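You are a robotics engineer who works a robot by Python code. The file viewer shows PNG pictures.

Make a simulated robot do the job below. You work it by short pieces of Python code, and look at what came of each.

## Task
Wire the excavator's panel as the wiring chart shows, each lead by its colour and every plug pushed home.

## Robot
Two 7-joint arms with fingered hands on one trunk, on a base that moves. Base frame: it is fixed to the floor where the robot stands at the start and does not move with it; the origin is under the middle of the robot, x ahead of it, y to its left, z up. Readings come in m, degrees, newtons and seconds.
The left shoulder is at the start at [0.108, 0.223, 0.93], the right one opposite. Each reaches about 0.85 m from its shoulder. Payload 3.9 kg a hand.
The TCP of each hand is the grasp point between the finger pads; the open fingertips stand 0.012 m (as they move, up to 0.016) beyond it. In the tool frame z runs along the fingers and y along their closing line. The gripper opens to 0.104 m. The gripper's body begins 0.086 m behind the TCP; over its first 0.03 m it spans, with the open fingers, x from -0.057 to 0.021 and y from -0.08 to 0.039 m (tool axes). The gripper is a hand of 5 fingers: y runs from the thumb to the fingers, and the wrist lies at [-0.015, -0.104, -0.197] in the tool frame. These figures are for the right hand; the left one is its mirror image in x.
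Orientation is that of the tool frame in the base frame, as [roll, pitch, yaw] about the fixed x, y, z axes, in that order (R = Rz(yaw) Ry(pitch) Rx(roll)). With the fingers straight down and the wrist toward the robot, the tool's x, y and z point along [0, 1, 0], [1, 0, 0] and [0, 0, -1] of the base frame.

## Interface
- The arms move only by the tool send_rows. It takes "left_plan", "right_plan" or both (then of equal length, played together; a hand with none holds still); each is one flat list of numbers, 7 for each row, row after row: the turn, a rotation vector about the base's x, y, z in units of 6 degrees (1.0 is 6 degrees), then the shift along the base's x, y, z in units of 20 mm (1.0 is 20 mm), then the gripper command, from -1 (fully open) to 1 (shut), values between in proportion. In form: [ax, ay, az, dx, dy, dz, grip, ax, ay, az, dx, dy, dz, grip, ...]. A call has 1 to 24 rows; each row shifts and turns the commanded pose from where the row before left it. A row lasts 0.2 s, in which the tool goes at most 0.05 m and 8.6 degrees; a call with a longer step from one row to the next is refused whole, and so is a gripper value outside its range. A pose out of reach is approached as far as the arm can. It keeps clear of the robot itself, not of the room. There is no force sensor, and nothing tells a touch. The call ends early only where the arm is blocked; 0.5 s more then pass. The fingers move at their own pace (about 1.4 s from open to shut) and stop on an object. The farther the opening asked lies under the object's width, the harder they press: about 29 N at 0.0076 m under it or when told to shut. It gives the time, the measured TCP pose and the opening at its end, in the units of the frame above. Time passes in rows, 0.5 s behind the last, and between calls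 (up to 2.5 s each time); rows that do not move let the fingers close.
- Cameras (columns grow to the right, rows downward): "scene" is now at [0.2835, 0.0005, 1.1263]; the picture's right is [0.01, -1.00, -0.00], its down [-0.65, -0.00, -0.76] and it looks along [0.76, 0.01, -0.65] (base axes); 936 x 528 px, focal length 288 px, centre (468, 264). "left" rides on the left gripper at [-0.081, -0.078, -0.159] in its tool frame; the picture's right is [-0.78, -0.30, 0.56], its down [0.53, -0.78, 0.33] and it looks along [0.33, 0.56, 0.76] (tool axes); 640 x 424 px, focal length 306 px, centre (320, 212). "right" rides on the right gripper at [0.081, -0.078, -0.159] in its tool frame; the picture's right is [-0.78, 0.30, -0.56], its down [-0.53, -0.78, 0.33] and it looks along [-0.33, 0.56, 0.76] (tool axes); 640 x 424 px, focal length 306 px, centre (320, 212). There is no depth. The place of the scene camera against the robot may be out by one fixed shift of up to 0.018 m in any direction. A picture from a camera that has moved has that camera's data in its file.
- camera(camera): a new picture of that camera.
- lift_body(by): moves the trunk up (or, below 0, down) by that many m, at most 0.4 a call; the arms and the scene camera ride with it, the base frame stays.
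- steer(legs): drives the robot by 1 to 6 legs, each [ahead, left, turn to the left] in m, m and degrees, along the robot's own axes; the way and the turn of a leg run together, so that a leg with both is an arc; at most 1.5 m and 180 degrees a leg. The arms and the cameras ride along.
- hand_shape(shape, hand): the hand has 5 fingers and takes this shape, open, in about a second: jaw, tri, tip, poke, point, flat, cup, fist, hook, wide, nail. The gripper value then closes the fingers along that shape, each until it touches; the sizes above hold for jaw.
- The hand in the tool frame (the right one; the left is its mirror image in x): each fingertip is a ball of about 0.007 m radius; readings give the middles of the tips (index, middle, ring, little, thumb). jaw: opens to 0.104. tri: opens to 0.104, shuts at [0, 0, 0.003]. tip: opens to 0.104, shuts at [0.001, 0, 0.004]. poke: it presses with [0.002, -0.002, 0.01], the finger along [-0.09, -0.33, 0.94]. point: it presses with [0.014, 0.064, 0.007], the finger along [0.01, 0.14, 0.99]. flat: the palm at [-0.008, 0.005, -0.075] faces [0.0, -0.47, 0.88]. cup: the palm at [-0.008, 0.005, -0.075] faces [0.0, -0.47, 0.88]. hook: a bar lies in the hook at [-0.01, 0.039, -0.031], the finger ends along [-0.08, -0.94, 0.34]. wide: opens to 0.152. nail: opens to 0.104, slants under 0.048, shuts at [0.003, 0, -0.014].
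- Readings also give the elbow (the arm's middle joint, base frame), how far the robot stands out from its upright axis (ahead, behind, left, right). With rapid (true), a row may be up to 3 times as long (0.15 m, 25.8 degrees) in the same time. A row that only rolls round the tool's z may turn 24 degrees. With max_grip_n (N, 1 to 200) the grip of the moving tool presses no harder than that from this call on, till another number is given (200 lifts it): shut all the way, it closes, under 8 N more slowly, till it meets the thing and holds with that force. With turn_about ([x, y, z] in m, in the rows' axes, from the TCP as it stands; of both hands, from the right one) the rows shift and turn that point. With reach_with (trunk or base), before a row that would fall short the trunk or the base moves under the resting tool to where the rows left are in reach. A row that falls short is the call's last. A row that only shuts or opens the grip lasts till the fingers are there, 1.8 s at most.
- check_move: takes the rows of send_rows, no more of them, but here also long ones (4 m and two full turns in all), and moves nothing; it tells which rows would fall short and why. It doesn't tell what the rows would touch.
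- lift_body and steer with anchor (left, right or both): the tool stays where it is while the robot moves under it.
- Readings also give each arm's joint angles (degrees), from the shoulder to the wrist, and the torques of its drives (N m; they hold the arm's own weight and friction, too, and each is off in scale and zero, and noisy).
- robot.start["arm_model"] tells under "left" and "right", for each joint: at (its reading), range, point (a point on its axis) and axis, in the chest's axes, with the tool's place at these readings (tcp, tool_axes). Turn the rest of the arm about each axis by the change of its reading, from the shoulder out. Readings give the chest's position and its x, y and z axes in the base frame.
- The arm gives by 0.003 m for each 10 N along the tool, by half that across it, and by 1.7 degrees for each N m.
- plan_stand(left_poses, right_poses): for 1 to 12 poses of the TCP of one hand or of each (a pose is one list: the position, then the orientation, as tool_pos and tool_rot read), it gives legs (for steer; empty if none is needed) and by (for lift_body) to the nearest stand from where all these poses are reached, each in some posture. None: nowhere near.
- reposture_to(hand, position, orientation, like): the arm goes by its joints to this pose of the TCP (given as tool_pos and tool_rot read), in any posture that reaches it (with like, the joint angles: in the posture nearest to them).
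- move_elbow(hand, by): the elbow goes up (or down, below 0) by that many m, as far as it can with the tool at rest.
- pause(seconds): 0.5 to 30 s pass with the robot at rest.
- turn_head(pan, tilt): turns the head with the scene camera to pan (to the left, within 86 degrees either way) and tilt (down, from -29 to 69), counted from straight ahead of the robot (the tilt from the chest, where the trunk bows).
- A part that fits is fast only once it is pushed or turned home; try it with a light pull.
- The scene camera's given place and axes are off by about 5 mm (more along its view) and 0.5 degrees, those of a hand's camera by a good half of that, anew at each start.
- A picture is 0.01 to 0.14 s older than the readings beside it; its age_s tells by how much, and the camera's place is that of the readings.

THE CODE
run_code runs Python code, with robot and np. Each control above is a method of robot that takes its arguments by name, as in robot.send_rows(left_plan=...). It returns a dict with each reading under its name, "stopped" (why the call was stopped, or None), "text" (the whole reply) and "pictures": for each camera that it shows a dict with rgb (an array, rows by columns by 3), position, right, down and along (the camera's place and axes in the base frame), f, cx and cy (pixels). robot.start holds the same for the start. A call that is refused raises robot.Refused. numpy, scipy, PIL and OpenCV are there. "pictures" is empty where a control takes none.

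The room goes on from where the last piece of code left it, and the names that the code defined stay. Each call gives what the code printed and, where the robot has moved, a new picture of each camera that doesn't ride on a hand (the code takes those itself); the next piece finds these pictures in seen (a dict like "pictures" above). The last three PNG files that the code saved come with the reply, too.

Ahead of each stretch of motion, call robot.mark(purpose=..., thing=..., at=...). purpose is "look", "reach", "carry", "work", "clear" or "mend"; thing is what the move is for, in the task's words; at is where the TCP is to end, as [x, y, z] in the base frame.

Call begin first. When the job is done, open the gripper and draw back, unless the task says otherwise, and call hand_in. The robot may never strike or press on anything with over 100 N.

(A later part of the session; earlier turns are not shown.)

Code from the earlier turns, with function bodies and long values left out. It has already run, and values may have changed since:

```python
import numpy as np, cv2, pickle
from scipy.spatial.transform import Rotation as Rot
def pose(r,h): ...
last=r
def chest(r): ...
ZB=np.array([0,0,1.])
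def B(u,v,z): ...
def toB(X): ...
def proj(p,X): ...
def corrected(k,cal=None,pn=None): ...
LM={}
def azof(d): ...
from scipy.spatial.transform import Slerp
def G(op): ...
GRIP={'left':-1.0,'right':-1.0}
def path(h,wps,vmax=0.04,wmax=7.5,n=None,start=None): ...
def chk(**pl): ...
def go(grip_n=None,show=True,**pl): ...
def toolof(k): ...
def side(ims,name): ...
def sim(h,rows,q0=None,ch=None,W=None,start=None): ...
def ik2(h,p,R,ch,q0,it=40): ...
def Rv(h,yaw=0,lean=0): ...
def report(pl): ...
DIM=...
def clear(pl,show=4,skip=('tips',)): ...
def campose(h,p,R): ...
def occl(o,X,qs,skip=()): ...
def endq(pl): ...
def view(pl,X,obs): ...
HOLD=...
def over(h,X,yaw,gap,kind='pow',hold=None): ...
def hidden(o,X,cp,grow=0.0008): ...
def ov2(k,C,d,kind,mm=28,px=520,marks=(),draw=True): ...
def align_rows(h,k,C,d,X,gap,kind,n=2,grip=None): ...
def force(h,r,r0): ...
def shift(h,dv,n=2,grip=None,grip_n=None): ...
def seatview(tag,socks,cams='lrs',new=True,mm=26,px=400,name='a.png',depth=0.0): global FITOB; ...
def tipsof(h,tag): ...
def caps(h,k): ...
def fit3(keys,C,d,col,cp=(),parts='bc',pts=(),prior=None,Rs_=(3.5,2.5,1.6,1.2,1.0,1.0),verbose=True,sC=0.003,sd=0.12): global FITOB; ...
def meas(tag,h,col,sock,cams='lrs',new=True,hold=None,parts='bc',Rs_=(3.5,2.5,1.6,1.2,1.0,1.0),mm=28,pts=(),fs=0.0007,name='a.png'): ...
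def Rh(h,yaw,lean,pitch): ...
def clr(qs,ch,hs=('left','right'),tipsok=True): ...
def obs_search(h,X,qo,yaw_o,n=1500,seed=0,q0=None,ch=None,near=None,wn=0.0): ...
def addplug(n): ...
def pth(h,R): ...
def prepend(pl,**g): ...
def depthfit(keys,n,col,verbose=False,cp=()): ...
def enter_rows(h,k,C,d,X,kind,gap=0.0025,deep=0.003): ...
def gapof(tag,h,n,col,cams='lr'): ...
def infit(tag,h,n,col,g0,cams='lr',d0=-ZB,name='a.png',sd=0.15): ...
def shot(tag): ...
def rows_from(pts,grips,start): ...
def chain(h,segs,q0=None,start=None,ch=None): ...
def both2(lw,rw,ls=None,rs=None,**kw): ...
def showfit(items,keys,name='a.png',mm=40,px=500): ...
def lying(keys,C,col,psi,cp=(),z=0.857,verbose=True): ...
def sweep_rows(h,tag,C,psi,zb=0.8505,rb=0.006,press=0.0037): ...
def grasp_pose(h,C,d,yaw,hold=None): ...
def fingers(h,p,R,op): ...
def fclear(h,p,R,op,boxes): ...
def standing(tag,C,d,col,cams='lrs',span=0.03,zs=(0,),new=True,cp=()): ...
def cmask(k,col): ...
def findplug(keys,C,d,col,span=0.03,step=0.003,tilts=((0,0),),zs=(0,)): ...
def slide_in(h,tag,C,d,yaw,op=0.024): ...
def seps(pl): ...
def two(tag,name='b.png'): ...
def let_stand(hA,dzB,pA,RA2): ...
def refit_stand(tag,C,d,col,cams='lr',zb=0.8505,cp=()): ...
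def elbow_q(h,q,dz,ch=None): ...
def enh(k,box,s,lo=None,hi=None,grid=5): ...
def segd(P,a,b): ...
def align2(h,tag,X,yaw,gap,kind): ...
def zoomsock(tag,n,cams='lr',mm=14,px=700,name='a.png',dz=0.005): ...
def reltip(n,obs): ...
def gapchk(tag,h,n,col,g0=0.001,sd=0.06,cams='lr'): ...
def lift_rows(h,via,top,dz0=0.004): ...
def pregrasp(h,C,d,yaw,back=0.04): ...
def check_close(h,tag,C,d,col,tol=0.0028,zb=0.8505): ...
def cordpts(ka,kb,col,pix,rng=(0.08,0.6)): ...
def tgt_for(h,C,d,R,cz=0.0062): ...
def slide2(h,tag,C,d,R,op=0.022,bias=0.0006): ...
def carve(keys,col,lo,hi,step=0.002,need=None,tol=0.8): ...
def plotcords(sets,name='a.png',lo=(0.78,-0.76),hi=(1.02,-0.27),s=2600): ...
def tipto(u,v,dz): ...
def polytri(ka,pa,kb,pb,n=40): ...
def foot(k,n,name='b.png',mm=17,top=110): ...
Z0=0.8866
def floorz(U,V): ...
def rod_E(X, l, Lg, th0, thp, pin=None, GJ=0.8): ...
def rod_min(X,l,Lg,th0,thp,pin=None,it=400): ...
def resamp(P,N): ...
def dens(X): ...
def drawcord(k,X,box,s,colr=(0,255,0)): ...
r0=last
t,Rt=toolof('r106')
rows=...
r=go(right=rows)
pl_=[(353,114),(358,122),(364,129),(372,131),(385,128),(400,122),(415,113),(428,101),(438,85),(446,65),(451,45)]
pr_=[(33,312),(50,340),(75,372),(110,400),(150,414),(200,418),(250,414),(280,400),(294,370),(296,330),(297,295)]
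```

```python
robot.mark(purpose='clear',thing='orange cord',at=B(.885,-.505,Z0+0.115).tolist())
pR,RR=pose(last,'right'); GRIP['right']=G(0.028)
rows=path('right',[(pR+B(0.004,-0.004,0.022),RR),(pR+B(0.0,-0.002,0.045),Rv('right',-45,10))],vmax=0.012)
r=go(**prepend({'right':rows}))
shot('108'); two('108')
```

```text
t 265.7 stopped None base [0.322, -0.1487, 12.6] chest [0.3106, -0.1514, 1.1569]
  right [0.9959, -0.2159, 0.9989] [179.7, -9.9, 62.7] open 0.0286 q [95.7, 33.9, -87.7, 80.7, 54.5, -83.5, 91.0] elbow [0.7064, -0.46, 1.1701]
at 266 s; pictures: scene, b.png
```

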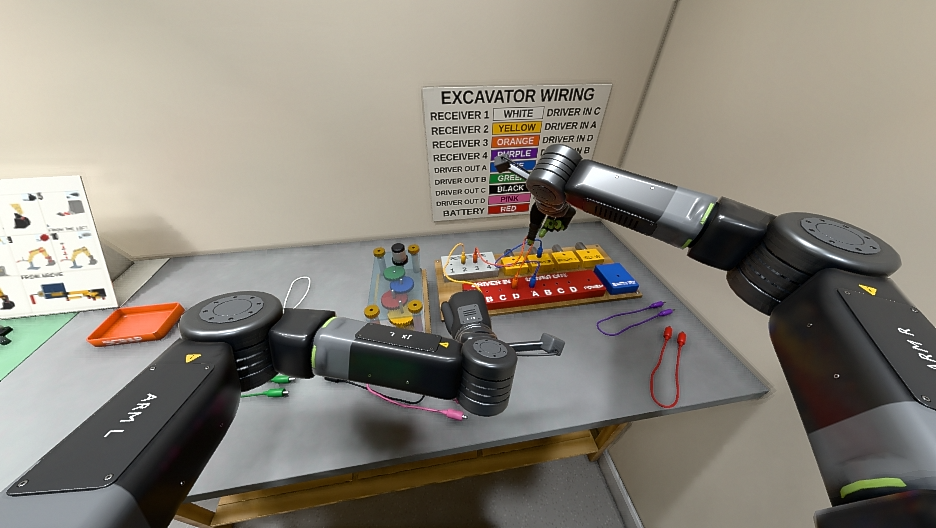

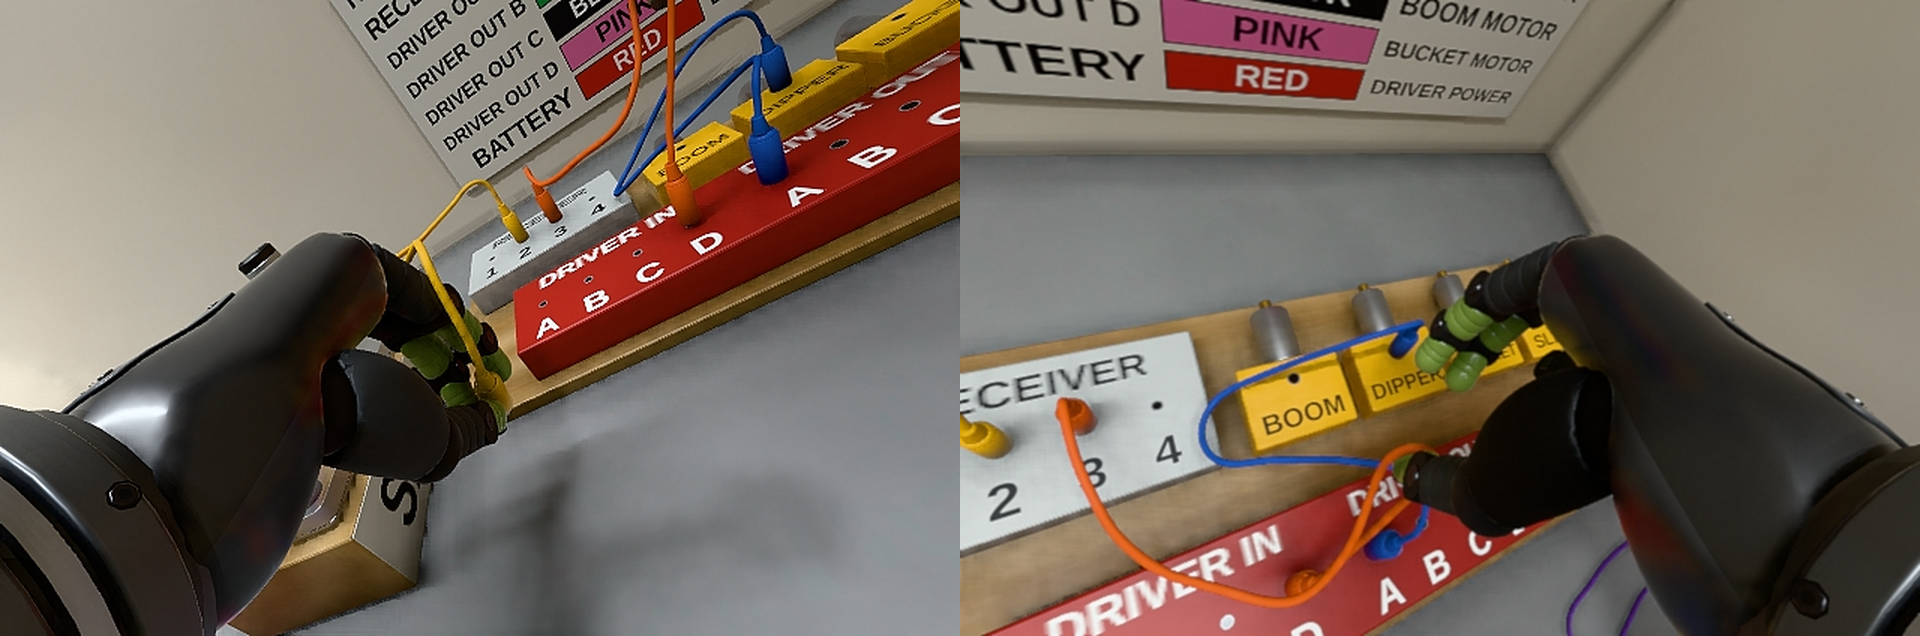

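```python
ch=chest(last); qL=np.array(last['left_joint angles']); qR=np.array(last['right_joint angles'])
X=LM['IA']+ZB*0.005; res=[]
for yl in (-10,0):
  pl_,Rl=over('left',LM['IA'],yl,0.007,'sig'); ql,e,_=ik2('left',pl_,Rl,ch,qL)
  for P in [(0.882,-0.492,0.085),(0.87,-0.505,0.08),(0.89,-0.475,0.085)]:
    for yaw in (-10,5,20,35):
      for pitch in (10,20,30,40):
        for lean in (10,20,30,40):
            Rp=Rh('right',yaw,lean,pitch); pp=B(P[0],P[1],P[2]+Z0)-Rp@np.array([0,0,-0.006])
            q,e,_=ik2('right',pp,Rp,ch,qR); cl=clr({'left':ql,'right':q},ch,('right',))
            if e>0.002 or min(cl.values())<0.012: continue
            c=campose('right',pp,Rp); w=X-c['position']; L=np.linalg.norm(w); u,v=proj(c,X)
            if not(30<u<290 and 30<v<394): continue
            oc=occl(c['position'],X,{'left':ql,'right':q},('r:cam','r:bracket','l:tips'))
            if oc[0][0]<0.004: continue
            res.append((round(np.degrees(np.arcsin(-w[2]/L))),yl,P,yaw,pitch,lean,round(u),round(v),round(L,3),round(azof(w)),oc[0],min(cl,key=cl.get),round(min(cl.values()),3),q.round().tolist()))
res.sort(key=lambda r:r[0])
for r_ in res[:60:2]: print(r_)
```

```text
(28, -10, (0.87, -0.505, 0.08), 35, 40, 40, 186, 280, np.float64(0.327), 73, (0.025, 'r:fa1'), 'rpOA', np.float64(0.026), [87.0, 34.0, -120.0, 34.0, 28.0, 74.0, 97.0])
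(30, -10, (0.87, -0.505, 0.08), 20, 40, 40, 143, 296, np.float64(0.308), 65, (0.049, 'l:fing'), 'rpOA', np.float64(0.027), [91.0, 47.0, -118.0, 63.0, 34.0, 46.0, 86.0])
(30, 0, (0.87, -0.505, 0.08), 20, 40, 40, 143, 296, np.float64(0.308), 65, (0.049, 'l:thumb'), 'rpOA', np.float64(0.027), [91.0, 47.0, -118.0, 63.0, 34.0, 46.0, 86.0])
(31, -10, (0.882, -0.492, 0.085), 35, 40, 40, 176, 294, np.float64(0.316), 75, (0.026, 'r:fa1'), 'rpOA', np.float64(0.038), [85.0, 32.0, -112.0, 31.0, 21.0, 73.0, 100.0])
(31, 0, (0.882, -0.492, 0.085), 35, 40, 40, 176, 294, np.float64(0.316), 75, (0.026, 'r:fa1'), 'rpOA', np.float64(0.038), [85.0, 32.0, -112.0, 31.0, 21.0, 73.0, 100.0])
(32, -10, (0.87, -0.505, 0.08), 35, 40, 10, 106, 223, np.float64(0.284), 57, (0.049, 'l:fing'), 'rpOA', np.float64(0.027), [101.0, 50.0, -125.0, 77.0, 38.0, 28.0, 64.0])
(32, 0, (0.87, -0.505, 0.08), 35, 40, 10, 106, 223, np.float64(0.284), 57, (0.047, 'l:thumb'), 'rpOA', np.float64(0.027), [101.0, 50.0, -125.0, 77.0, 38.0, 28.0, 64.0])
(33, -10, (0.882, -0.492, 0.085), 20, 40, 40, 135, 314, np.float64(0.296), 67, (0.048, 'l:fing'), 'rpOA', np.float64(0.035), [91.0, 44.0, -118.0, 61.0, 34.0, 46.0, 87.0])
(33, -10, (0.87, -0.505, 0.08), 5, 40, 40, 96, 322, np.float64(0.285), 57, (0.049, 'l:fing'), 'rpOA', np.float64(0.028), [74.0, 56.0, -88.0, 80.0, 26.0, 19.0, 82.0])
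(33, 0, (0.882, -0.492, 0.085), 20, 40, 40, 135, 314, np.float64(0.296), 67, (0.048, 'l:thumb'), 'rpOA', np.float64(0.035), [91.0, 44.0, -118.0, 61.0, 34.0, 46.0, 87.0])
(33, 0, (0.87, -0.505, 0.08), 5, 40, 40, 96, 322, np.float64(0.285), 57, (0.046, 'l:thumb'), 'rpOA', np.float64(0.028), [74.0, 56.0, -88.0, 80.0, 26.0, 19.0, 82.0])
(34, -10, (0.882, -0.492, 0.085), 35, 40, 20, 122, 260, np.float64(0.289), 64, (0.048, 'l:fing'), 'rpOA', np.float64(0.039), [69.0, 46.0, -68.0, 65.0, -29.0, 41.0, 113.0])
(34, 0, (0.882, -0.492, 0.085), 35, 40, 20, 122, 260, np.float64(0.289), 64, (0.047, 'l:thumb'), 'rpOA', np.float64(0.039), [69.0, 46.0, -68.0, 65.0, -29.0, 41.0, 113.0])
(35, -10, (0.882, -0.492, 0.085), 20, 40, 30, 105, 298, np.float64(0.282), 61, (0.048, 'l:fing'), 'rpOA', np.float64(0.035), [94.0, 49.0, -118.0, 72.0, 38.0, 31.0, 77.0])
(35, -10, (0.87, -0.505, 0.08), 20, 40, 20, 82, 260, np.float64(0.277), 55, (0.047, 'l:thumb'), 'rpOA', np.float64(0.028), [89.0, 56.0, -106.0, 83.0, 32.0, 15.0, 70.0])
(35, -10, (0.89, -0.475, 0.085), 35, 40, 30, 145, 291, np.float64(0.288), 70, (0.047, 'l:fing'), 'rpOA', np.float64(0.039), [86.0, 39.0, -104.0, 50.0, 11.0, 52.0, 96.0])
(35, 0, (0.882, -0.492, 0.085), 35, 40, 10, 94, 240, np.float64(0.272), 58, (0.045, 'l:thumb'), 'rpOA', np.float64(0.037), [102.0, 47.0, -127.0, 76.0, 42.0, 28.0, 62.0])
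(35, 0, (0.89, -0.475, 0.085), 20, 40, 40, 134, 328, np.float64(0.281), 67, (0.047, 'l:thumb'), 'rpOA', np.float64(0.035), [91.0, 42.0, -117.0, 60.0, 35.0, 44.0, 87.0])
(36, -10, (0.882, -0.492, 0.085), 5, 40, 40, 91, 344, np.float64(0.274), 58, (0.047, 'l:thumb'), 'rpOA', np.float64(0.031), [76.0, 53.0, -89.0, 79.0, 27.0, 18.0, 82.0])
(36, -10, (0.87, -0.505, 0.08), 5, 40, 30, 62, 307, np.float64(0.269), 52, (0.046, 'l:thumb'), 'rpOA', np.float64(0.028), [68.0, 57.0, -78.0, 88.0, 15.0, 3.0, 85.0])
(36, -10, (0.87, -0.505, 0.08), 35, 30, 30, 170, 247, np.float64(0.318), 70, (0.047, 'l:fing'), 'rpOA', np.float64(0.025), [59.0, 33.0, -30.0, 53.0, 111.0, -69.0, -45.0])
(36, 0, (0.882, -0.492, 0.085), 5, 40, 40, 91, 344, np.float64(0.274), 58, (0.045, 'l:thumb'), 'rpOA', np.float64(0.031), [76.0, 53.0, -89.0, 79.0, 27.0, 18.0, 82.0])
(36, 0, (0.87, -0.505, 0.08), 5, 40, 30, 62, 307, np.float64(0.269), 52, (0.043, 'l:thumb'), 'rpOA', np.float64(0.028), [68.0, 57.0, -78.0, 88.0, 15.0, 3.0, 85.0])
(36, 0, (0.87, -0.505, 0.08), 35, 30, 30, 170, 247, np.float64(0.318), 70, (0.048, 'l:fing'), 'rpOA', np.float64(0.025), [59.0, 33.0, -30.0, 53.0, 111.0, -69.0, -45.0])
(37, -10, (0.87, -0.505, 0.08), -10, 40, 40, 45, 364, np.float64(0.26), 49, (0.045, 'l:thumb'), 'rpOA', np.float64(0.027), [53.0, 55.0, -61.0, 93.0, -16.0, -7.0, 114.0])
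(37, 0, (0.87, -0.505, 0.08), -10, 40, 40, 45, 364, np.float64(0.26), 49, (0.042, 'l:thumb'), 'rpOA', np.float64(0.027), [53.0, 55.0, -61.0, 93.0, -16.0, -7.0, 114.0])
(38, -10, (0.882, -0.492, 0.085), 20, 40, 20, 73, 281, np.float64(0.266), 55, (0.046, 'l:thumb'), 'rpOA', np.float64(0.035), [90.0, 53.0, -107.0, 82.0, 34.0, 15.0, 69.0])
(38, -10, (0.87, -0.505, 0.08), 20, 30, 30, 126, 267, np.float64(0.299), 63, (0.047, 'l:fing'), 'rpOA', np.float64(0.026), [73.0, 52.0, -76.0, 73.0, -35.0, 31.0, 135.0])
(38, -10, (0.89, -0.475, 0.085), 20, 40, 30, 106, 314, np.float64(0.267), 61, (0.047, 'l:fing'), 'rpOA', np.float64(0.035), [94.0, 46.0, -117.0, 72.0, 39.0, 30.0, 75.0])
(38, -10, (0.89, -0.475, 0.085), 35, 40, 10, 92, 257, np.float64(0.257), 57, (0.046, 'l:thumb'), 'rpOA', np.float64(0.038), [102.0, 45.0, -126.0, 75.0, 44.0, 26.0, 61.0])
at 266 s; pictures: none, as the robot has not moved
```

```python
for r_ in [r_ for r_ in res if r_[1]==-10 and r_[-1][5]<-15 and r_[-1][4]<100][:16]: print(r_)
```

```text
(41, -10, (0.89, -0.475, 0.085), 35, 30, 30, 158, 277, np.float64(0.294), 72, (0.045, 'l:fing'), 'rpID', np.float64(0.044), [60.0, 24.0, -19.0, 50.0, 96.0, -73.0, -43.0])
(43, -10, (0.87, -0.505, 0.08), 5, 20, 40, 128, 306, np.float64(0.301), 65, (0.044, 'l:thumb'), 'rpOA', np.float64(0.026), [46.0, 37.0, -23.0, 78.0, 85.0, -52.0, 1.0])
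(46, -10, (0.882, -0.492, 0.085), 5, 20, 40, 129, 328, np.float64(0.293), 67, (0.043, 'l:fing'), 'rpOA', np.float64(0.038), [48.0, 34.0, -23.0, 77.0, 82.0, -52.0, 2.0])
(47, -10, (0.87, -0.505, 0.08), -10, 30, 30, 33, 349, np.float64(0.256), 49, (0.038, 'l:thumb'), 'rpOA', np.float64(0.028), [75.0, 57.0, -84.0, 98.0, 16.0, -23.0, 95.0])
(49, -10, (0.87, -0.505, 0.08), 20, 20, 10, 82, 210, np.float64(0.27), 54, (0.038, 'l:thumb'), 'rpOA', np.float64(0.025), [94.0, 53.0, -100.0, 86.0, 94.0, -23.0, 8.0])
(49, -10, (0.89, -0.475, 0.085), 5, 20, 40, 136, 345, np.float64(0.28), 67, (0.041, 'l:thumb'), 'rpOA', np.float64(0.043), [50.0, 34.0, -28.0, 76.0, 82.0, -49.0, 4.0])
(50, -10, (0.882, -0.492, 0.085), -10, 30, 30, 40, 378, np.float64(0.248), 49, (0.035, 'l:thumb'), 'rpOA', np.float64(0.037), [76.0, 55.0, -84.0, 96.0, 17.0, -24.0, 94.0])
(51, -10, (0.87, -0.505, 0.08), -10, 10, 40, 115, 344, np.float64(0.293), 66, (0.04, 'l:thumb'), 'rpOA', np.float64(0.026), [84.0, 55.0, -89.0, 87.0, 82.0, -23.0, 50.0])
(51, -10, (0.87, -0.505, 0.08), 5, 20, 20, 64, 271, np.float64(0.269), 55, (0.037, 'l:thumb'), 'rpOA', np.float64(0.026), [90.0, 54.0, -96.0, 90.0, 71.0, -23.0, 41.0])
(52, -10, (0.882, -0.492, 0.085), 20, 20, 10, 76, 234, np.float64(0.262), 55, (0.036, 'l:thumb'), 'rpOA', np.float64(0.037), [93.0, 50.0, -99.0, 84.0, 93.0, -24.0, 9.0])
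(52, -10, (0.87, -0.505, 0.08), -10, 20, 30, 59, 341, np.float64(0.268), 55, (0.036, 'l:thumb'), 'rpOA', np.float64(0.027), [82.0, 56.0, -88.0, 95.0, 44.0, -26.0, 76.0])
(52, -10, (0.89, -0.475, 0.085), 5, 30, 20, 56, 331, np.float64(0.241), 48, (0.034, 'l:thumb'), 'rpOA', np.float64(0.041), [84.0, 52.0, -93.0, 91.0, 38.0, -17.0, 69.0])
(54, -10, (0.882, -0.492, 0.085), -10, 10, 40, 125, 366, np.float64(0.287), 68, (0.038, 'l:thumb'), 'rpOA', np.float64(0.038), [84.0, 53.0, -88.0, 86.0, 81.0, -24.0, 52.0])
(54, -10, (0.87, -0.505, 0.08), 20, 10, 10, 96, 195, np.float64(0.273), 59, (0.035, 'l:thumb'), 'rpOA', np.float64(0.024), [91.0, 49.0, -90.0, 80.0, 94.0, -40.0, 7.0])
(55, -10, (0.882, -0.492, 0.085), 5, 20, 20, 65, 297, np.float64(0.262), 56, (0.034, 'l:thumb'), 'rpOA', np.float64(0.038), [90.0, 52.0, -95.0, 88.0, 70.0, -24.0, 42.0])
(55, -10, (0.89, -0.475, 0.085), 20, 20, 10, 81, 257, np.float64(0.251), 54, (0.033, 'l:thumb'), 'rpOA', np.float64(0.045), [93.0, 47.0, -98.0, 82.0, 89.0, -24.0, 13.0])
at 266 s; pictures: none, as the robot has not moved
```

```python
t,Rt=toolof('r108'); th0=np.array([0,-0.022,-0.006]); th1=np.array([0,-0.014,-0.006]); IDb=LM['ID']+ZB*0.036
print('now',np.linalg.norm(t+Rt@th0-IDb))
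Rb=Rh('right',12,35,38); Rm=Slerp([0,1],Rot.from_matrix([Rt,Rb]))(0.3).as_matrix()
P1=B(.873,-.492,Z0+0.092); P2=B(.875,-.497,Z0+0.082)
pl_,Rl=over('left',LM['IA'],-8,0.007,'sig'); pL,RL=pose(last,'left')
Rlm=Slerp([0,1],Rot.from_matrix([RL,Rl]))(0.55).as_matrix()
pl=both2([(B(.775,-.338,.94),Rlm),(pl_+B(-0.012,0,0.012),Rl),(pl_,Rl)],[(P1-Rm@th1,Rm,G(0.012)),(P2-Rb@th1,Rb)],rs=(t,Rt),vmax=0.016,wmax=7)
p_,R_=t.copy(),Rt.copy(); o=[]
for row in pl['right']:
    p_=p_+row[3:6]*0.02; R_=Rot.from_rotvec(row[:3]*6,degrees=True).as_matrix()@R_; o.append(round(np.linalg.norm(p_+R_@th1-IDb),3))
print(o); print(np.array([x[0] for x in sim('right',pl['right'])]).round())
view(pl,LM['IA']+ZB*0.005,'right'); chk(**pl)
```

```text
now 0.09739398425894893
left 13 q [ 81.  16. -81.  84.  49. -63.  76.] elbow end [0.63 0.03 1.09] minV -0.009 minZ 1.077 wrist [ 0.74 -0.25  1.11] err 0.0 margin 14.0
right 13 q [ 101.   48. -128.   76.   56.   29.   69.] elbow end [ 0.48 -0.71  1.17] minV -0.734 minZ 1.119 wrist [ 0.74 -0.65  1.03] err 0.0 margin 19.0
[(0.022, 'l:gear', 0, 'little'), (0.042, 'r:pOA', 12, 'thumb'), (0.043, 'r:wallR', 8, 'elbow'), (0.055, 'r:pDipper', 12, 'little'), (0.055, 'r:pID', 12, 'tips')]
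[np.float64(0.097), np.float64(0.09), np.float64(0.083), np.float64(0.08), np.float64(0.08), np.float64(0.079), np.float64(0.078), np.float64(0.078), np.float64(0.077), np.float64(0.077), np.float64(0.077), np.float64(0.078), np.float64(0.078)]
[[  95.   36.  -88.   83.   53.  -80.   91.]
 [  93.   39.  -87.   87.   51.  -73.   90.]
 [  91.   42.  -87.   90.   48.  -66.   89.]
 [  89.   45.  -87.   92.   46.  -59.   87.]
 [  87.   48.  -87.   94.   45.  -51.   84.]
 [  85.   50.  -86.   94.   44.  -43.   81.]
 [  84.   52.  -87.   94.   44.  -35.   78.]
 [  83.   54.  -88.   92.   46.  -25.   73.]
 [  84.   55.  -91.   90.   52.  -15.   66.]
 [  92.   54. -105.   87.   63.   -2.   57.]
 [ 101.   51. -122.   83.   62.   14.   62.]
 [ 101.   49. -127.   78.   58.   25.   67.]
 [ 101.   48. -128.   76.   56.   29.   69.]]
right cam sees at [ 92. 327.] dist 0.285 elev 38.0 az 61 [(0.047, 'l:thumb'), (0.048, 'l:fing'), (0.049, 'r:wrist')]
head [(0.013, 'l:thumb'), (0.028, 'l:thenar'), (0.043, 'l:wrist')]
every row is in reach
left fingertips at the last pose, as now bent (base frame): [[0.915, -0.09, 0.925], [0.901, -0.074, 0.922], [0.888, -0.038, 0.979], [0.886, -0.026, 0.98], [0.893, -0.084, 0.923]]
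right fingertips at the last pose, as now bent (base frame): [[1.006, -0.189, 0.991], [1.018, -0.198, 0.983], [1.0, -0.263, 0.997], [1.007, -0.274, 0.995], [0.982, -0.211, 0.961]]
at 269 s; pictures: scene
```

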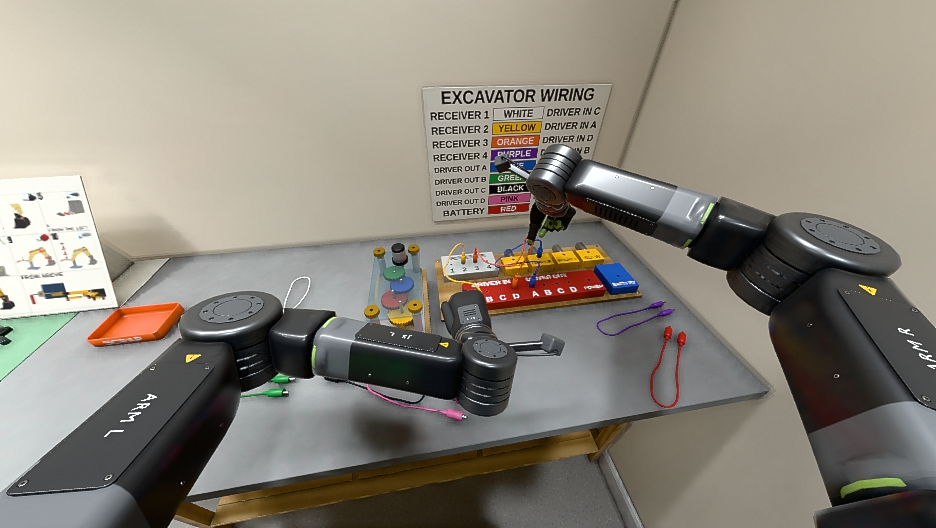

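```python
robot.mark(purpose='carry',thing='yellow lead plug to DRIVER IN A (orange slack held aside)',at=pl_.tolist())
r=go(grip_n=10,**pl)
C,d,H=meas('109','left','yellow','IA',cams='lr')
two('109')
```

```text
t 271.7 stopped None base [0.322, -0.1488, 12.6] chest [0.3113, -0.1515, 1.1589]
  left [0.9002, -0.083, 0.9266] [-180.0, 19.8, 99.2] open 0.0001 q [80.4, 16.2, -80.7, 84.0, 49.6, -62.7, 75.6] elbow [0.5866, 0.2139, 1.0916]
  right [0.996, -0.204, 0.9773] [136.2, -26.9, 142.8] open 0.0134 q [100.8, 47.6, -127.5, 75.3, 54.8, 29.4, 69.7] elbow [0.6697, -0.5362, 1.1769]
l109 8 marks rms 0.16 pn [ 1.   0.5 -1.2] [0.01 0.01 0.07]
r109 6 marks rms 0.1 pn [-0.4 -0.8 -0.1] [ 0.01  0.03 -0.07]
s109 11 marks rms 0.16 pn [-0.2 -0.1 -0. ] [-0.02  0.01 -0.01]
predicted tip-socket mm [-0.8 -1.2  7.6] d [-0.003 -0.002 -1.   ]
fit n [22, 16] rms 0.8 C [ 0.8376 -0.3532  0.9204] d [ 0.009  0.005 -1.   ] sd mm [0.16 0.09 0.18] deg [0.5 0.6]
in tool [-0.002   0.0038  0.0076] [0.344 0.009 0.939] finger dist [10.8 12.3 11.3]
tip-socket mm [ 0.1 -1.1  6.7] centre-socket [-0.2 -1.3 33.9]
at 272 s; pictures: scene, a.png, b.png
```

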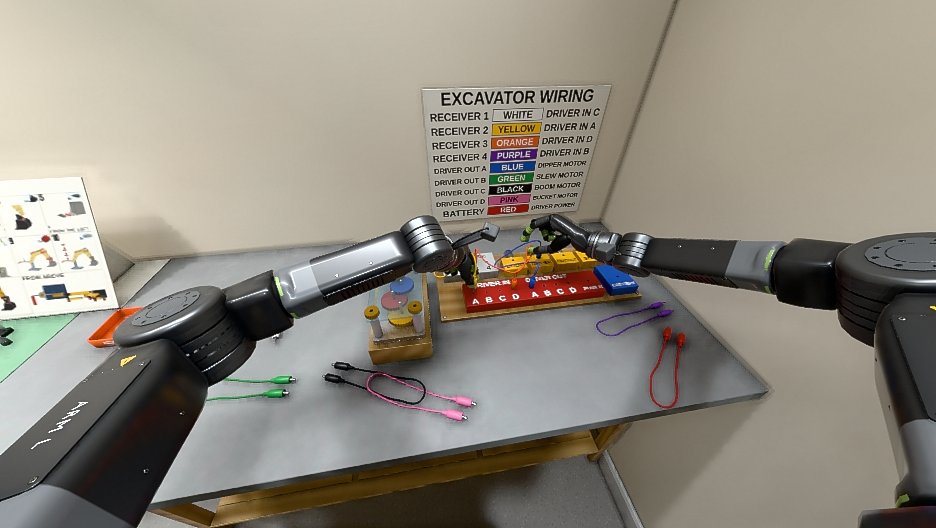

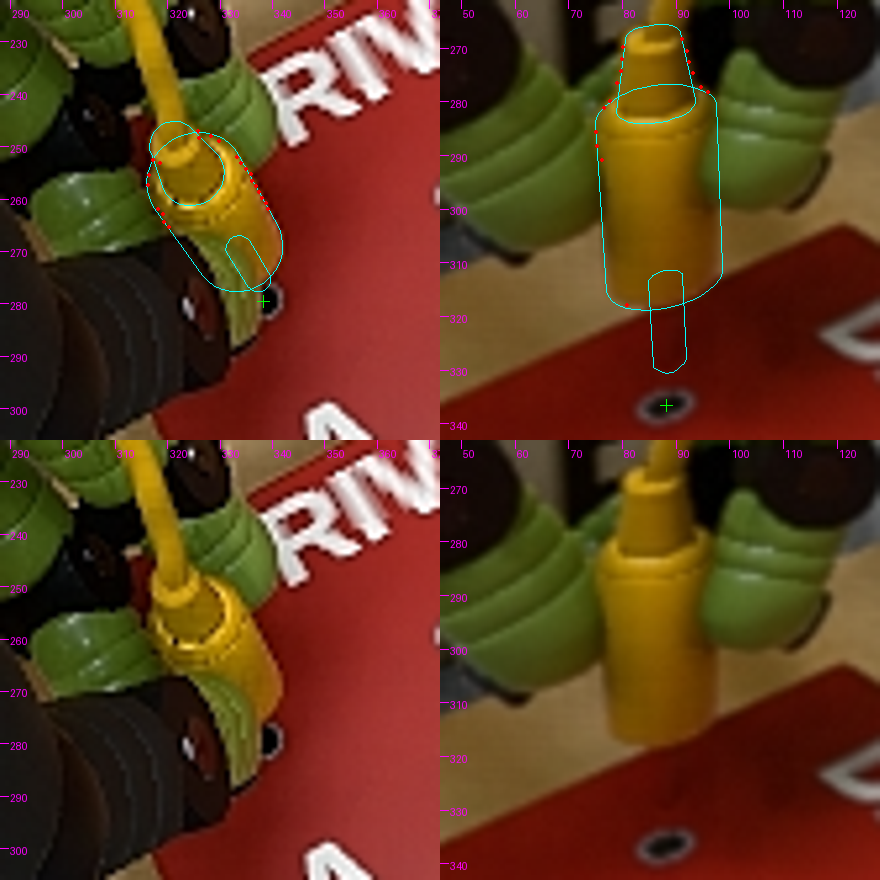

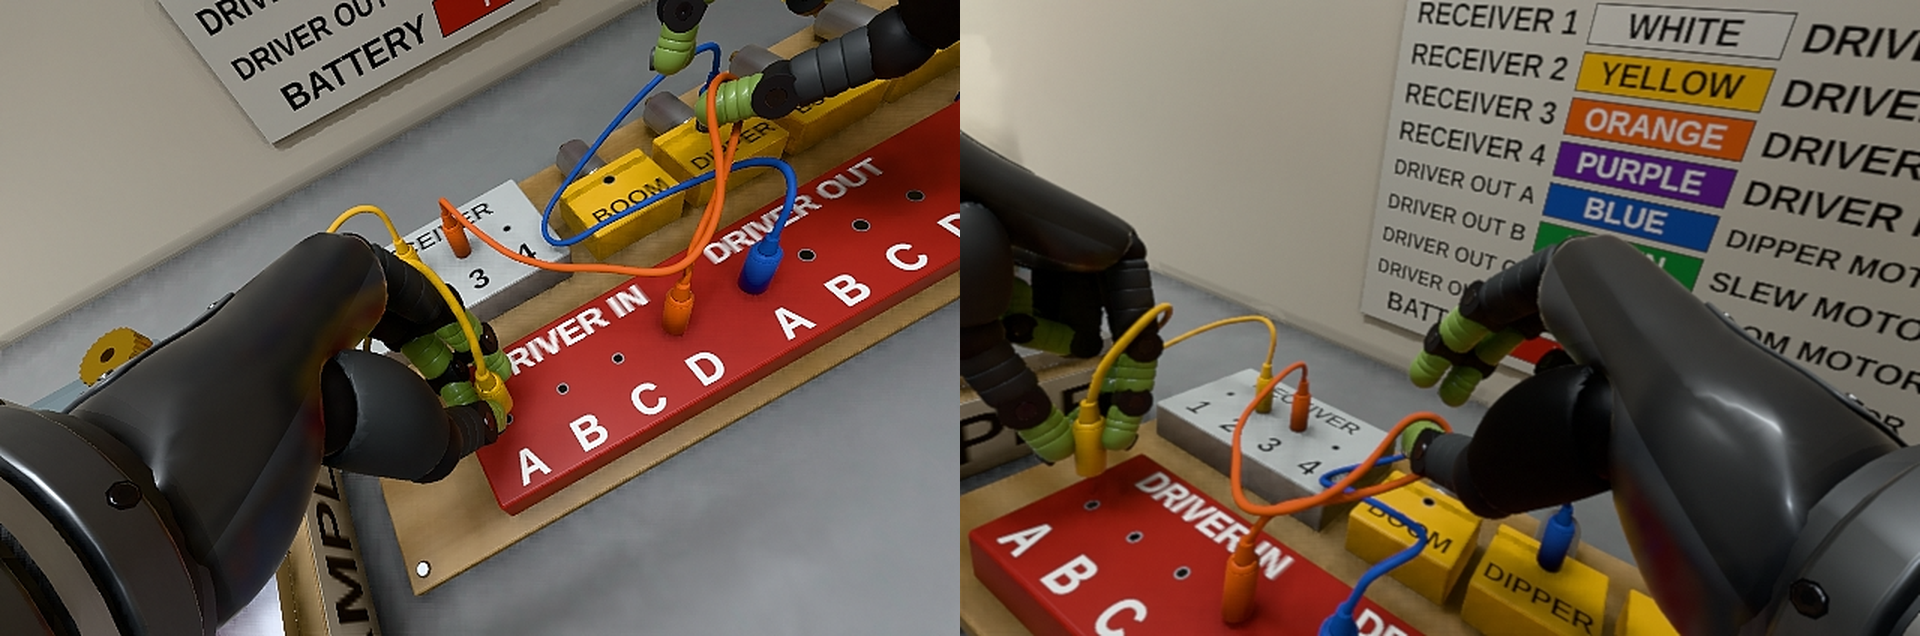

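```python
HOLD['left']=H
rows,pn=enter_rows('left','109',C,d,LM['IA'],'sig',gap=0.0025,deep=0.004)
robot.mark(purpose='work',thing='yellow lead plug into DRIVER IN A',at=(pn-ZB*0.018).tolist())
r0=last; r=go(left=rows); print(force('left',r,r0))
C,d,H=meas('110','left','yellow','IA',cams='lr')
```

```text
turn 0.6 shift mm [ 0.2  1.3 -4.2]
t 274.2 stopped None base [0.322, -0.1488, 12.6] chest [0.311, -0.1517, 1.1589]
  left [0.9011, -0.0814, 0.9175] [-179.5, 19.8, 99.2] open 0.0001 q [79.4, 16.1, -80.9, 83.2, 49.3, -62.1, 75.2] elbow [0.5871, 0.2159, 1.0847]
(array([-0.9,  0.8,  1.8]), array([-0.79, -0.08, -0.51, -0.44,  0.25, -0.07, -0.13]))
l110 8 marks rms 0.12 pn [-0.2 -0.3 -1.6] [-0.05  0.05  0.07]
r110 5 marks rms 0.12 pn [-0.5 -0.9 -0.1] [-0.01  0.03 -0.07]
s110 10 marks rms 0.15 pn [-0.1 -0.2 -0. ] [-0.02 -0.   -0.01]
predicted tip-socket mm [ 0.3 -0.  -3.5] d [ 0.     0.007 -1.   ]
fit n [22, 16] rms 0.84 C [ 0.8383 -0.3521  0.9104] d [ 0.016  0.002 -1.   ] sd mm [0.17 0.09 0.2 ] deg [0.5 0.6]
in tool [-0.002   0.0041  0.0074] [0.341 0.025 0.94 ] finger dist [10.7 12.3 11.5]
tip-socket mm [ 1.  -0.2 -3.3] centre-socket [ 0.6 -0.2 23.9]
at 274 s; pictures: scene, a.png
```

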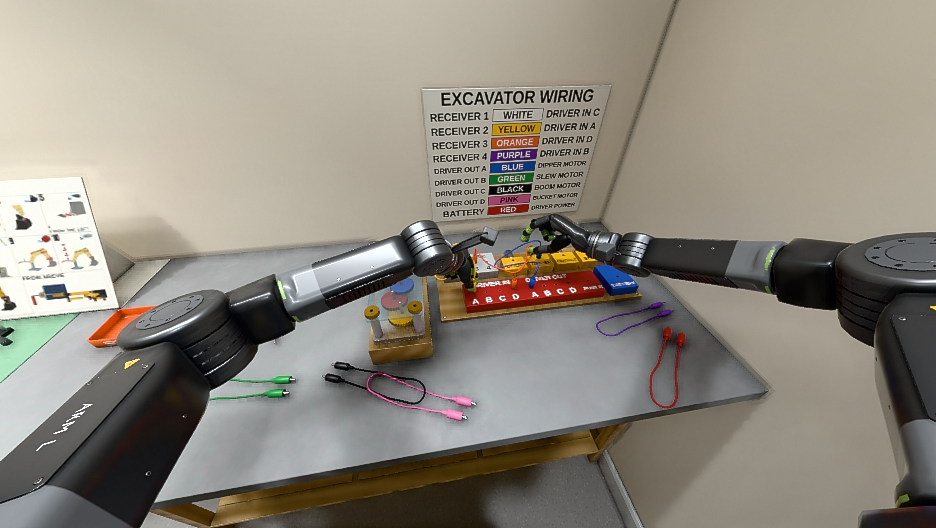

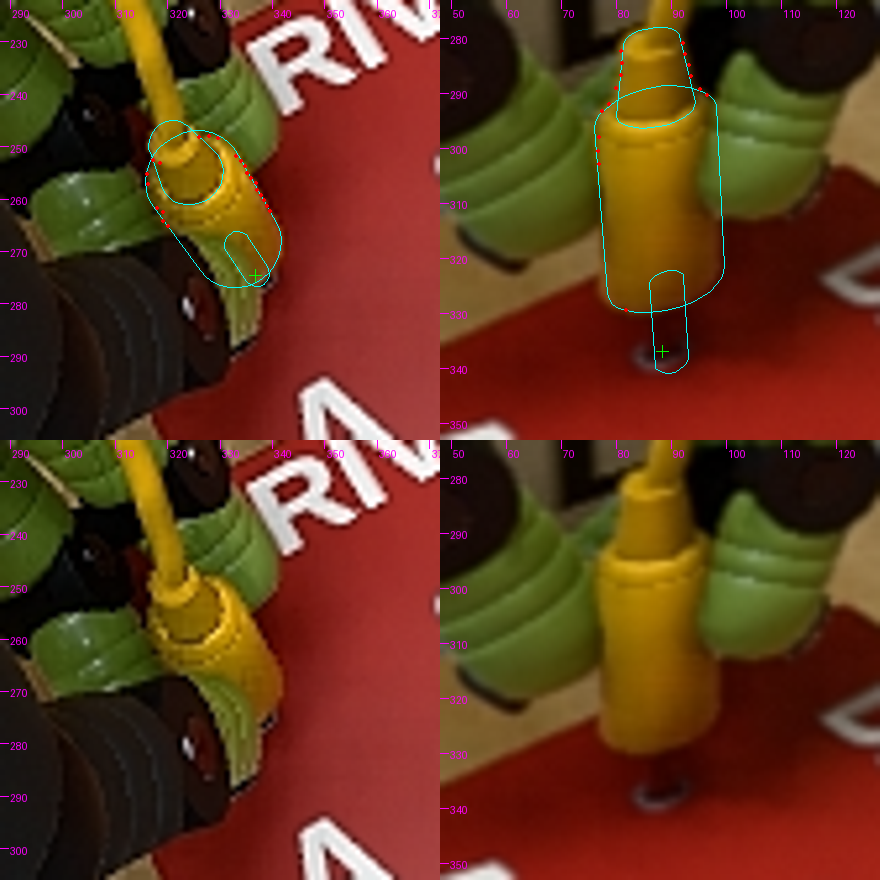

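```python
rF=last; HOLD['left']=H
r=shift('left',B(-0.002,0,-0.024),7,grip_n=12)
gapchk('111','left','IA','yellow'); foot('r111','IA',top=200)
```

```text
t 276.0 stopped None base [0.322, -0.1488, 12.6] chest [0.3086, -0.1522, 1.1599]
 moved mm [ -1.9  -0.1 -18.2] asked [ -2.  -0. -24.] F (array([ 2.6, -2.1,  8. ]), array([-5.17,  1.14, -3.92, -0.43,  0.67, -1.02, -0.09])) open 0.0003 [[-0.0097, 0.0114, 0.0047], [0.0094, 0.003, 0.0018], [0.0007, -0.0034, 0.0019]]
by hold [-0.3 -0.6 -6.2]
fit n [20, 20] rms 0.83 C [ 0.8377 -0.3522  0.9036] d [ 0.017  0.033 -0.999] sd mm [0.09 0.09 0.22] deg [0.4 0.5]
IA gap mm 4.07 centre off [-0.1 -0.3]
at 276 s; pictures: scene, a.png, b.png
```

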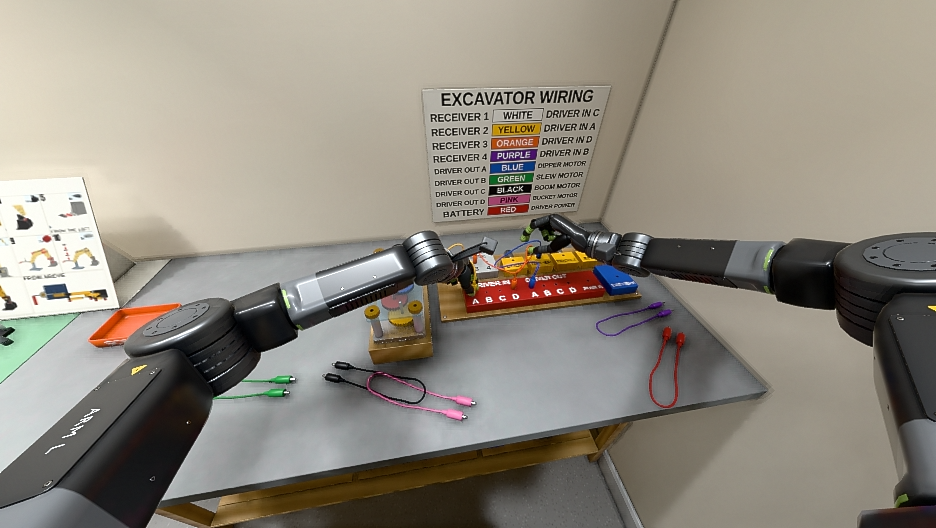

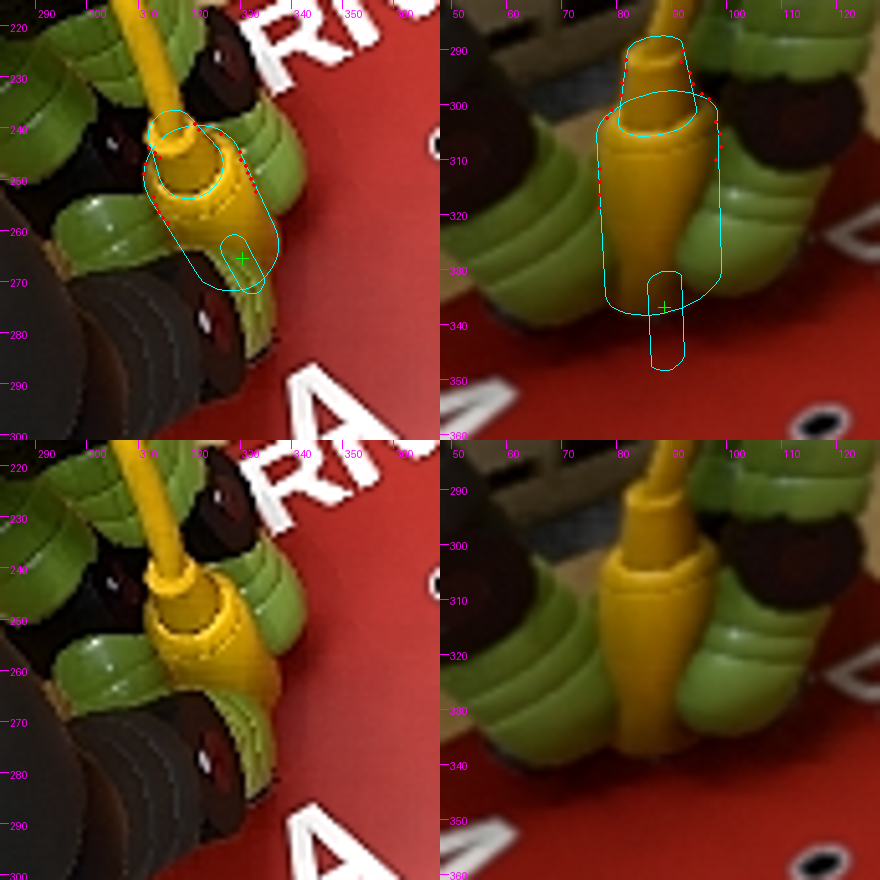

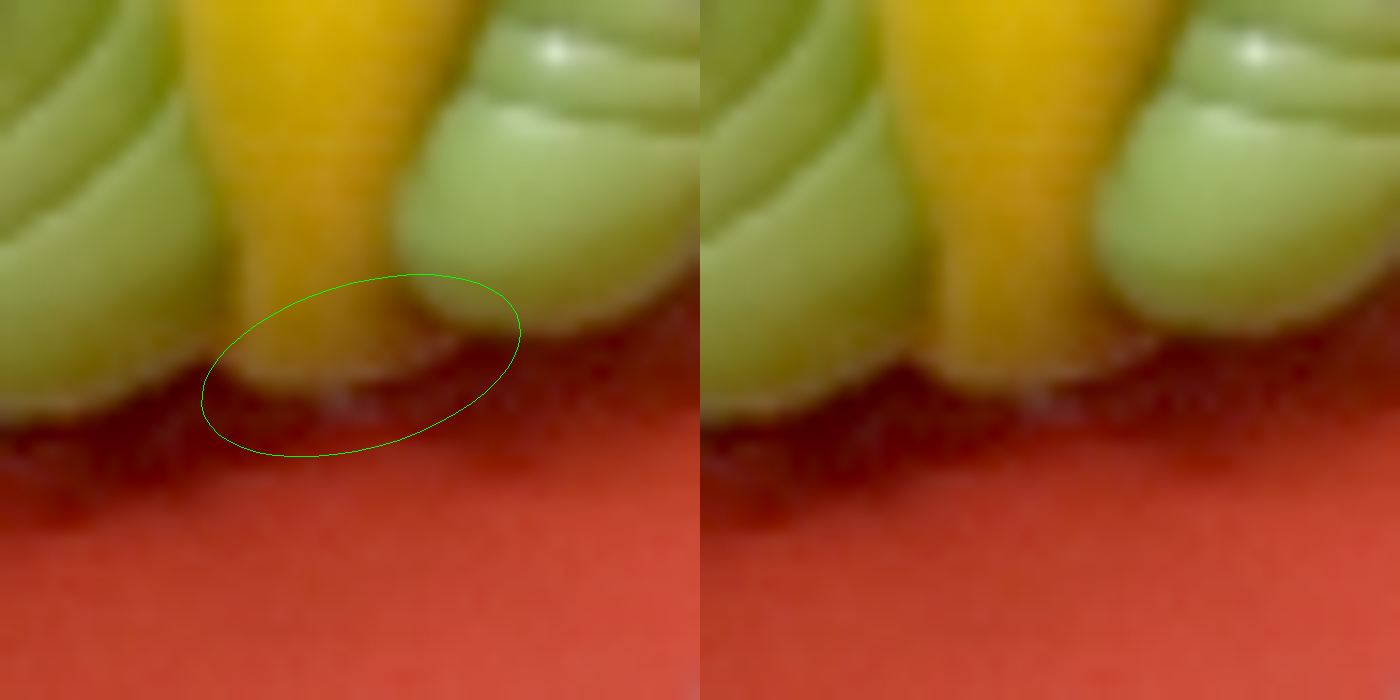

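```python
def to_boot(h,tag,n,gap,defl,R=None,op=0.017,kind='sig',above=0.007):
    t,Rt=toolof(h[0]+tag); R=Rt if R is None else R
    tg=LM[n]+ZB*(gap+DIM[kind]['lb']+above)-R@np.array([0,0.0005,0.003])
    a=np.zeros((1,7)); a[0,5]=defl/0.02; a[0,6]=G(op); GRIP[h]=G(op)
    b=path(h,[(tg,R)],vmax=0.012,wmax=6,start=(t,Rt)); print('shift',(toB(tg-t)*1000).round(1))
    return np.vstack([a,b]),tg
rows,tg=to_boot('left','111','IA',0.004,0.0058,R=Rv('left',-8,11))
clear({'left':rows})
r=go(left=rows); rF=last
r=go(grip_n=8,left=np.array([[0,0,0,0,0,0,1.0]])); print(np.array(r['left_fingertips'])[[0,1,4]].tolist(),force('left',r,rF))
shot('112'); infit('112','left','IA','yellow',0.004,sd=0.06)
```

```text
shift [ 3.6 -3.8 26.9]
[(0.016, 'l:gear', 0, 'palm'), (0.054, 'l:pR2', 0, 'fing'), (0.059, 'l:pR3', 1, 'fing'), (0.059, 'l:panel', 0, 'mcp2')]
t 277.5 stopped None base [0.322, -0.1488, 12.6] chest [0.3101, -0.152, 1.158]
  left [0.902, -0.0842, 0.9242] [-179.4, 11.0, 99.5] open 0.0193 q [83.7, 11.4, -83.7, 80.0, 49.9, -69.2, 73.4] elbow [0.6035, 0.1911, 1.1091]
t 278.8 stopped None base [0.322, -0.1488, 12.6] chest [0.3103, -0.1519, 1.1581]
  left [0.9028, -0.0848, 0.9248] [-179.5, 11.0, 99.5] open 0.0001 q [83.7, 11.4, -83.7, 79.9, 49.8, -69.2, 73.5] elbow [0.6035, 0.1911, 1.1091]
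[[-0.0101, 0.0033, 0.0044], [0.0086, 0.0059, 0.0038], [-0.0003, -0.0094, 0.0031]] (array([ 3.4, -1.9,  0.5]), array([-1.03,  0.04, -0.79,  0.72,  0.68, -0.24, -0.06]))
fit n [2, 5] rms 0.41 C [ 0.8366 -0.3524  0.9036] d [ 0.06   0.021 -0.998] sd mm [0.2  0.4  2.99] deg [1.2 1.8]
IA gap mm 4.14 centre off [-1.2 -0.5]
at 279 s; pictures: scene, a.png
```

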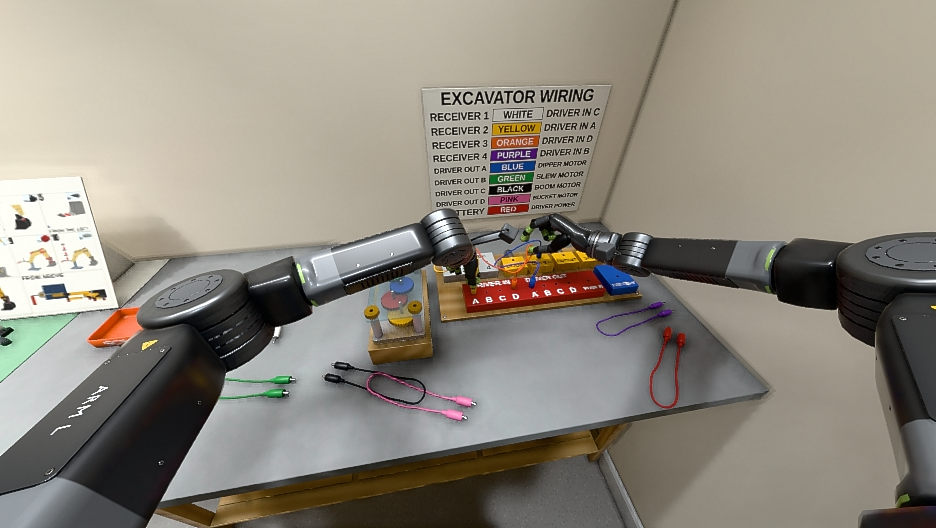

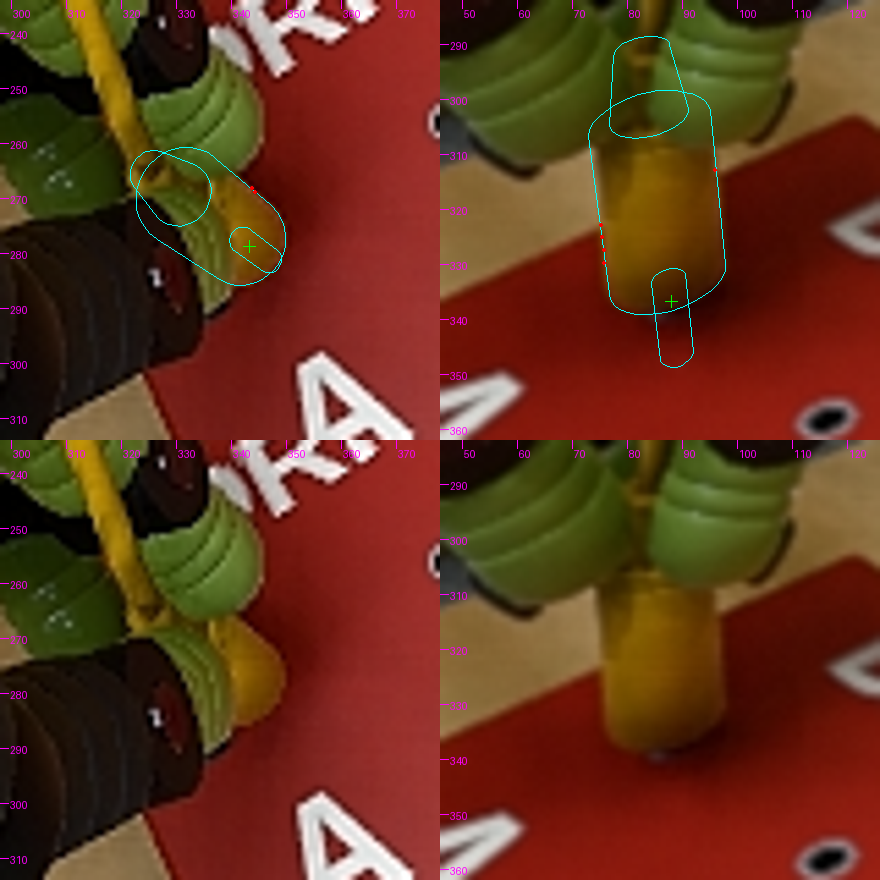

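```python
r=shift('left',B(0.001,0.0,-0.019),6); print(force('left',r,rF))
shot('113'); infit('113','left','IA','yellow',0.001,sd=0.06); foot('r113','IA',top=200)
```

```text
t 280.3 stopped None base [0.322, -0.1488, 12.6] chest [0.3065, -0.1515, 1.1586]
 moved mm [ 1.6 -0.1 -7.7] asked [  1.   0. -19.] F (array([-3.5,  5.8, 19.9]), array([-10.39,  -1.24,  -6.15,  -1.44,   1.09,  -0.73,  -0.19])) open 0.0002 [[-0.0087, 0.004, 0.0045], [0.0086, 0.004, 0.0028], [0.0002, -0.0077, 0.0016]]
(array([-0. ,  3.9, 20.3]), array([-11.42,  -1.2 ,  -6.94,  -0.72,   1.77,  -0.97,  -0.25]))
fit n [5, 10] rms 0.37 C [ 0.8379 -0.3524  0.8989] d [-0.015  0.01  -1.   ] sd mm [0.08 0.17 0.35] deg [0.4 0.9]
IA gap mm -0.61 centre off [ 0.1 -0.5]
at 280 s; pictures: scene, a.png, b.png
```

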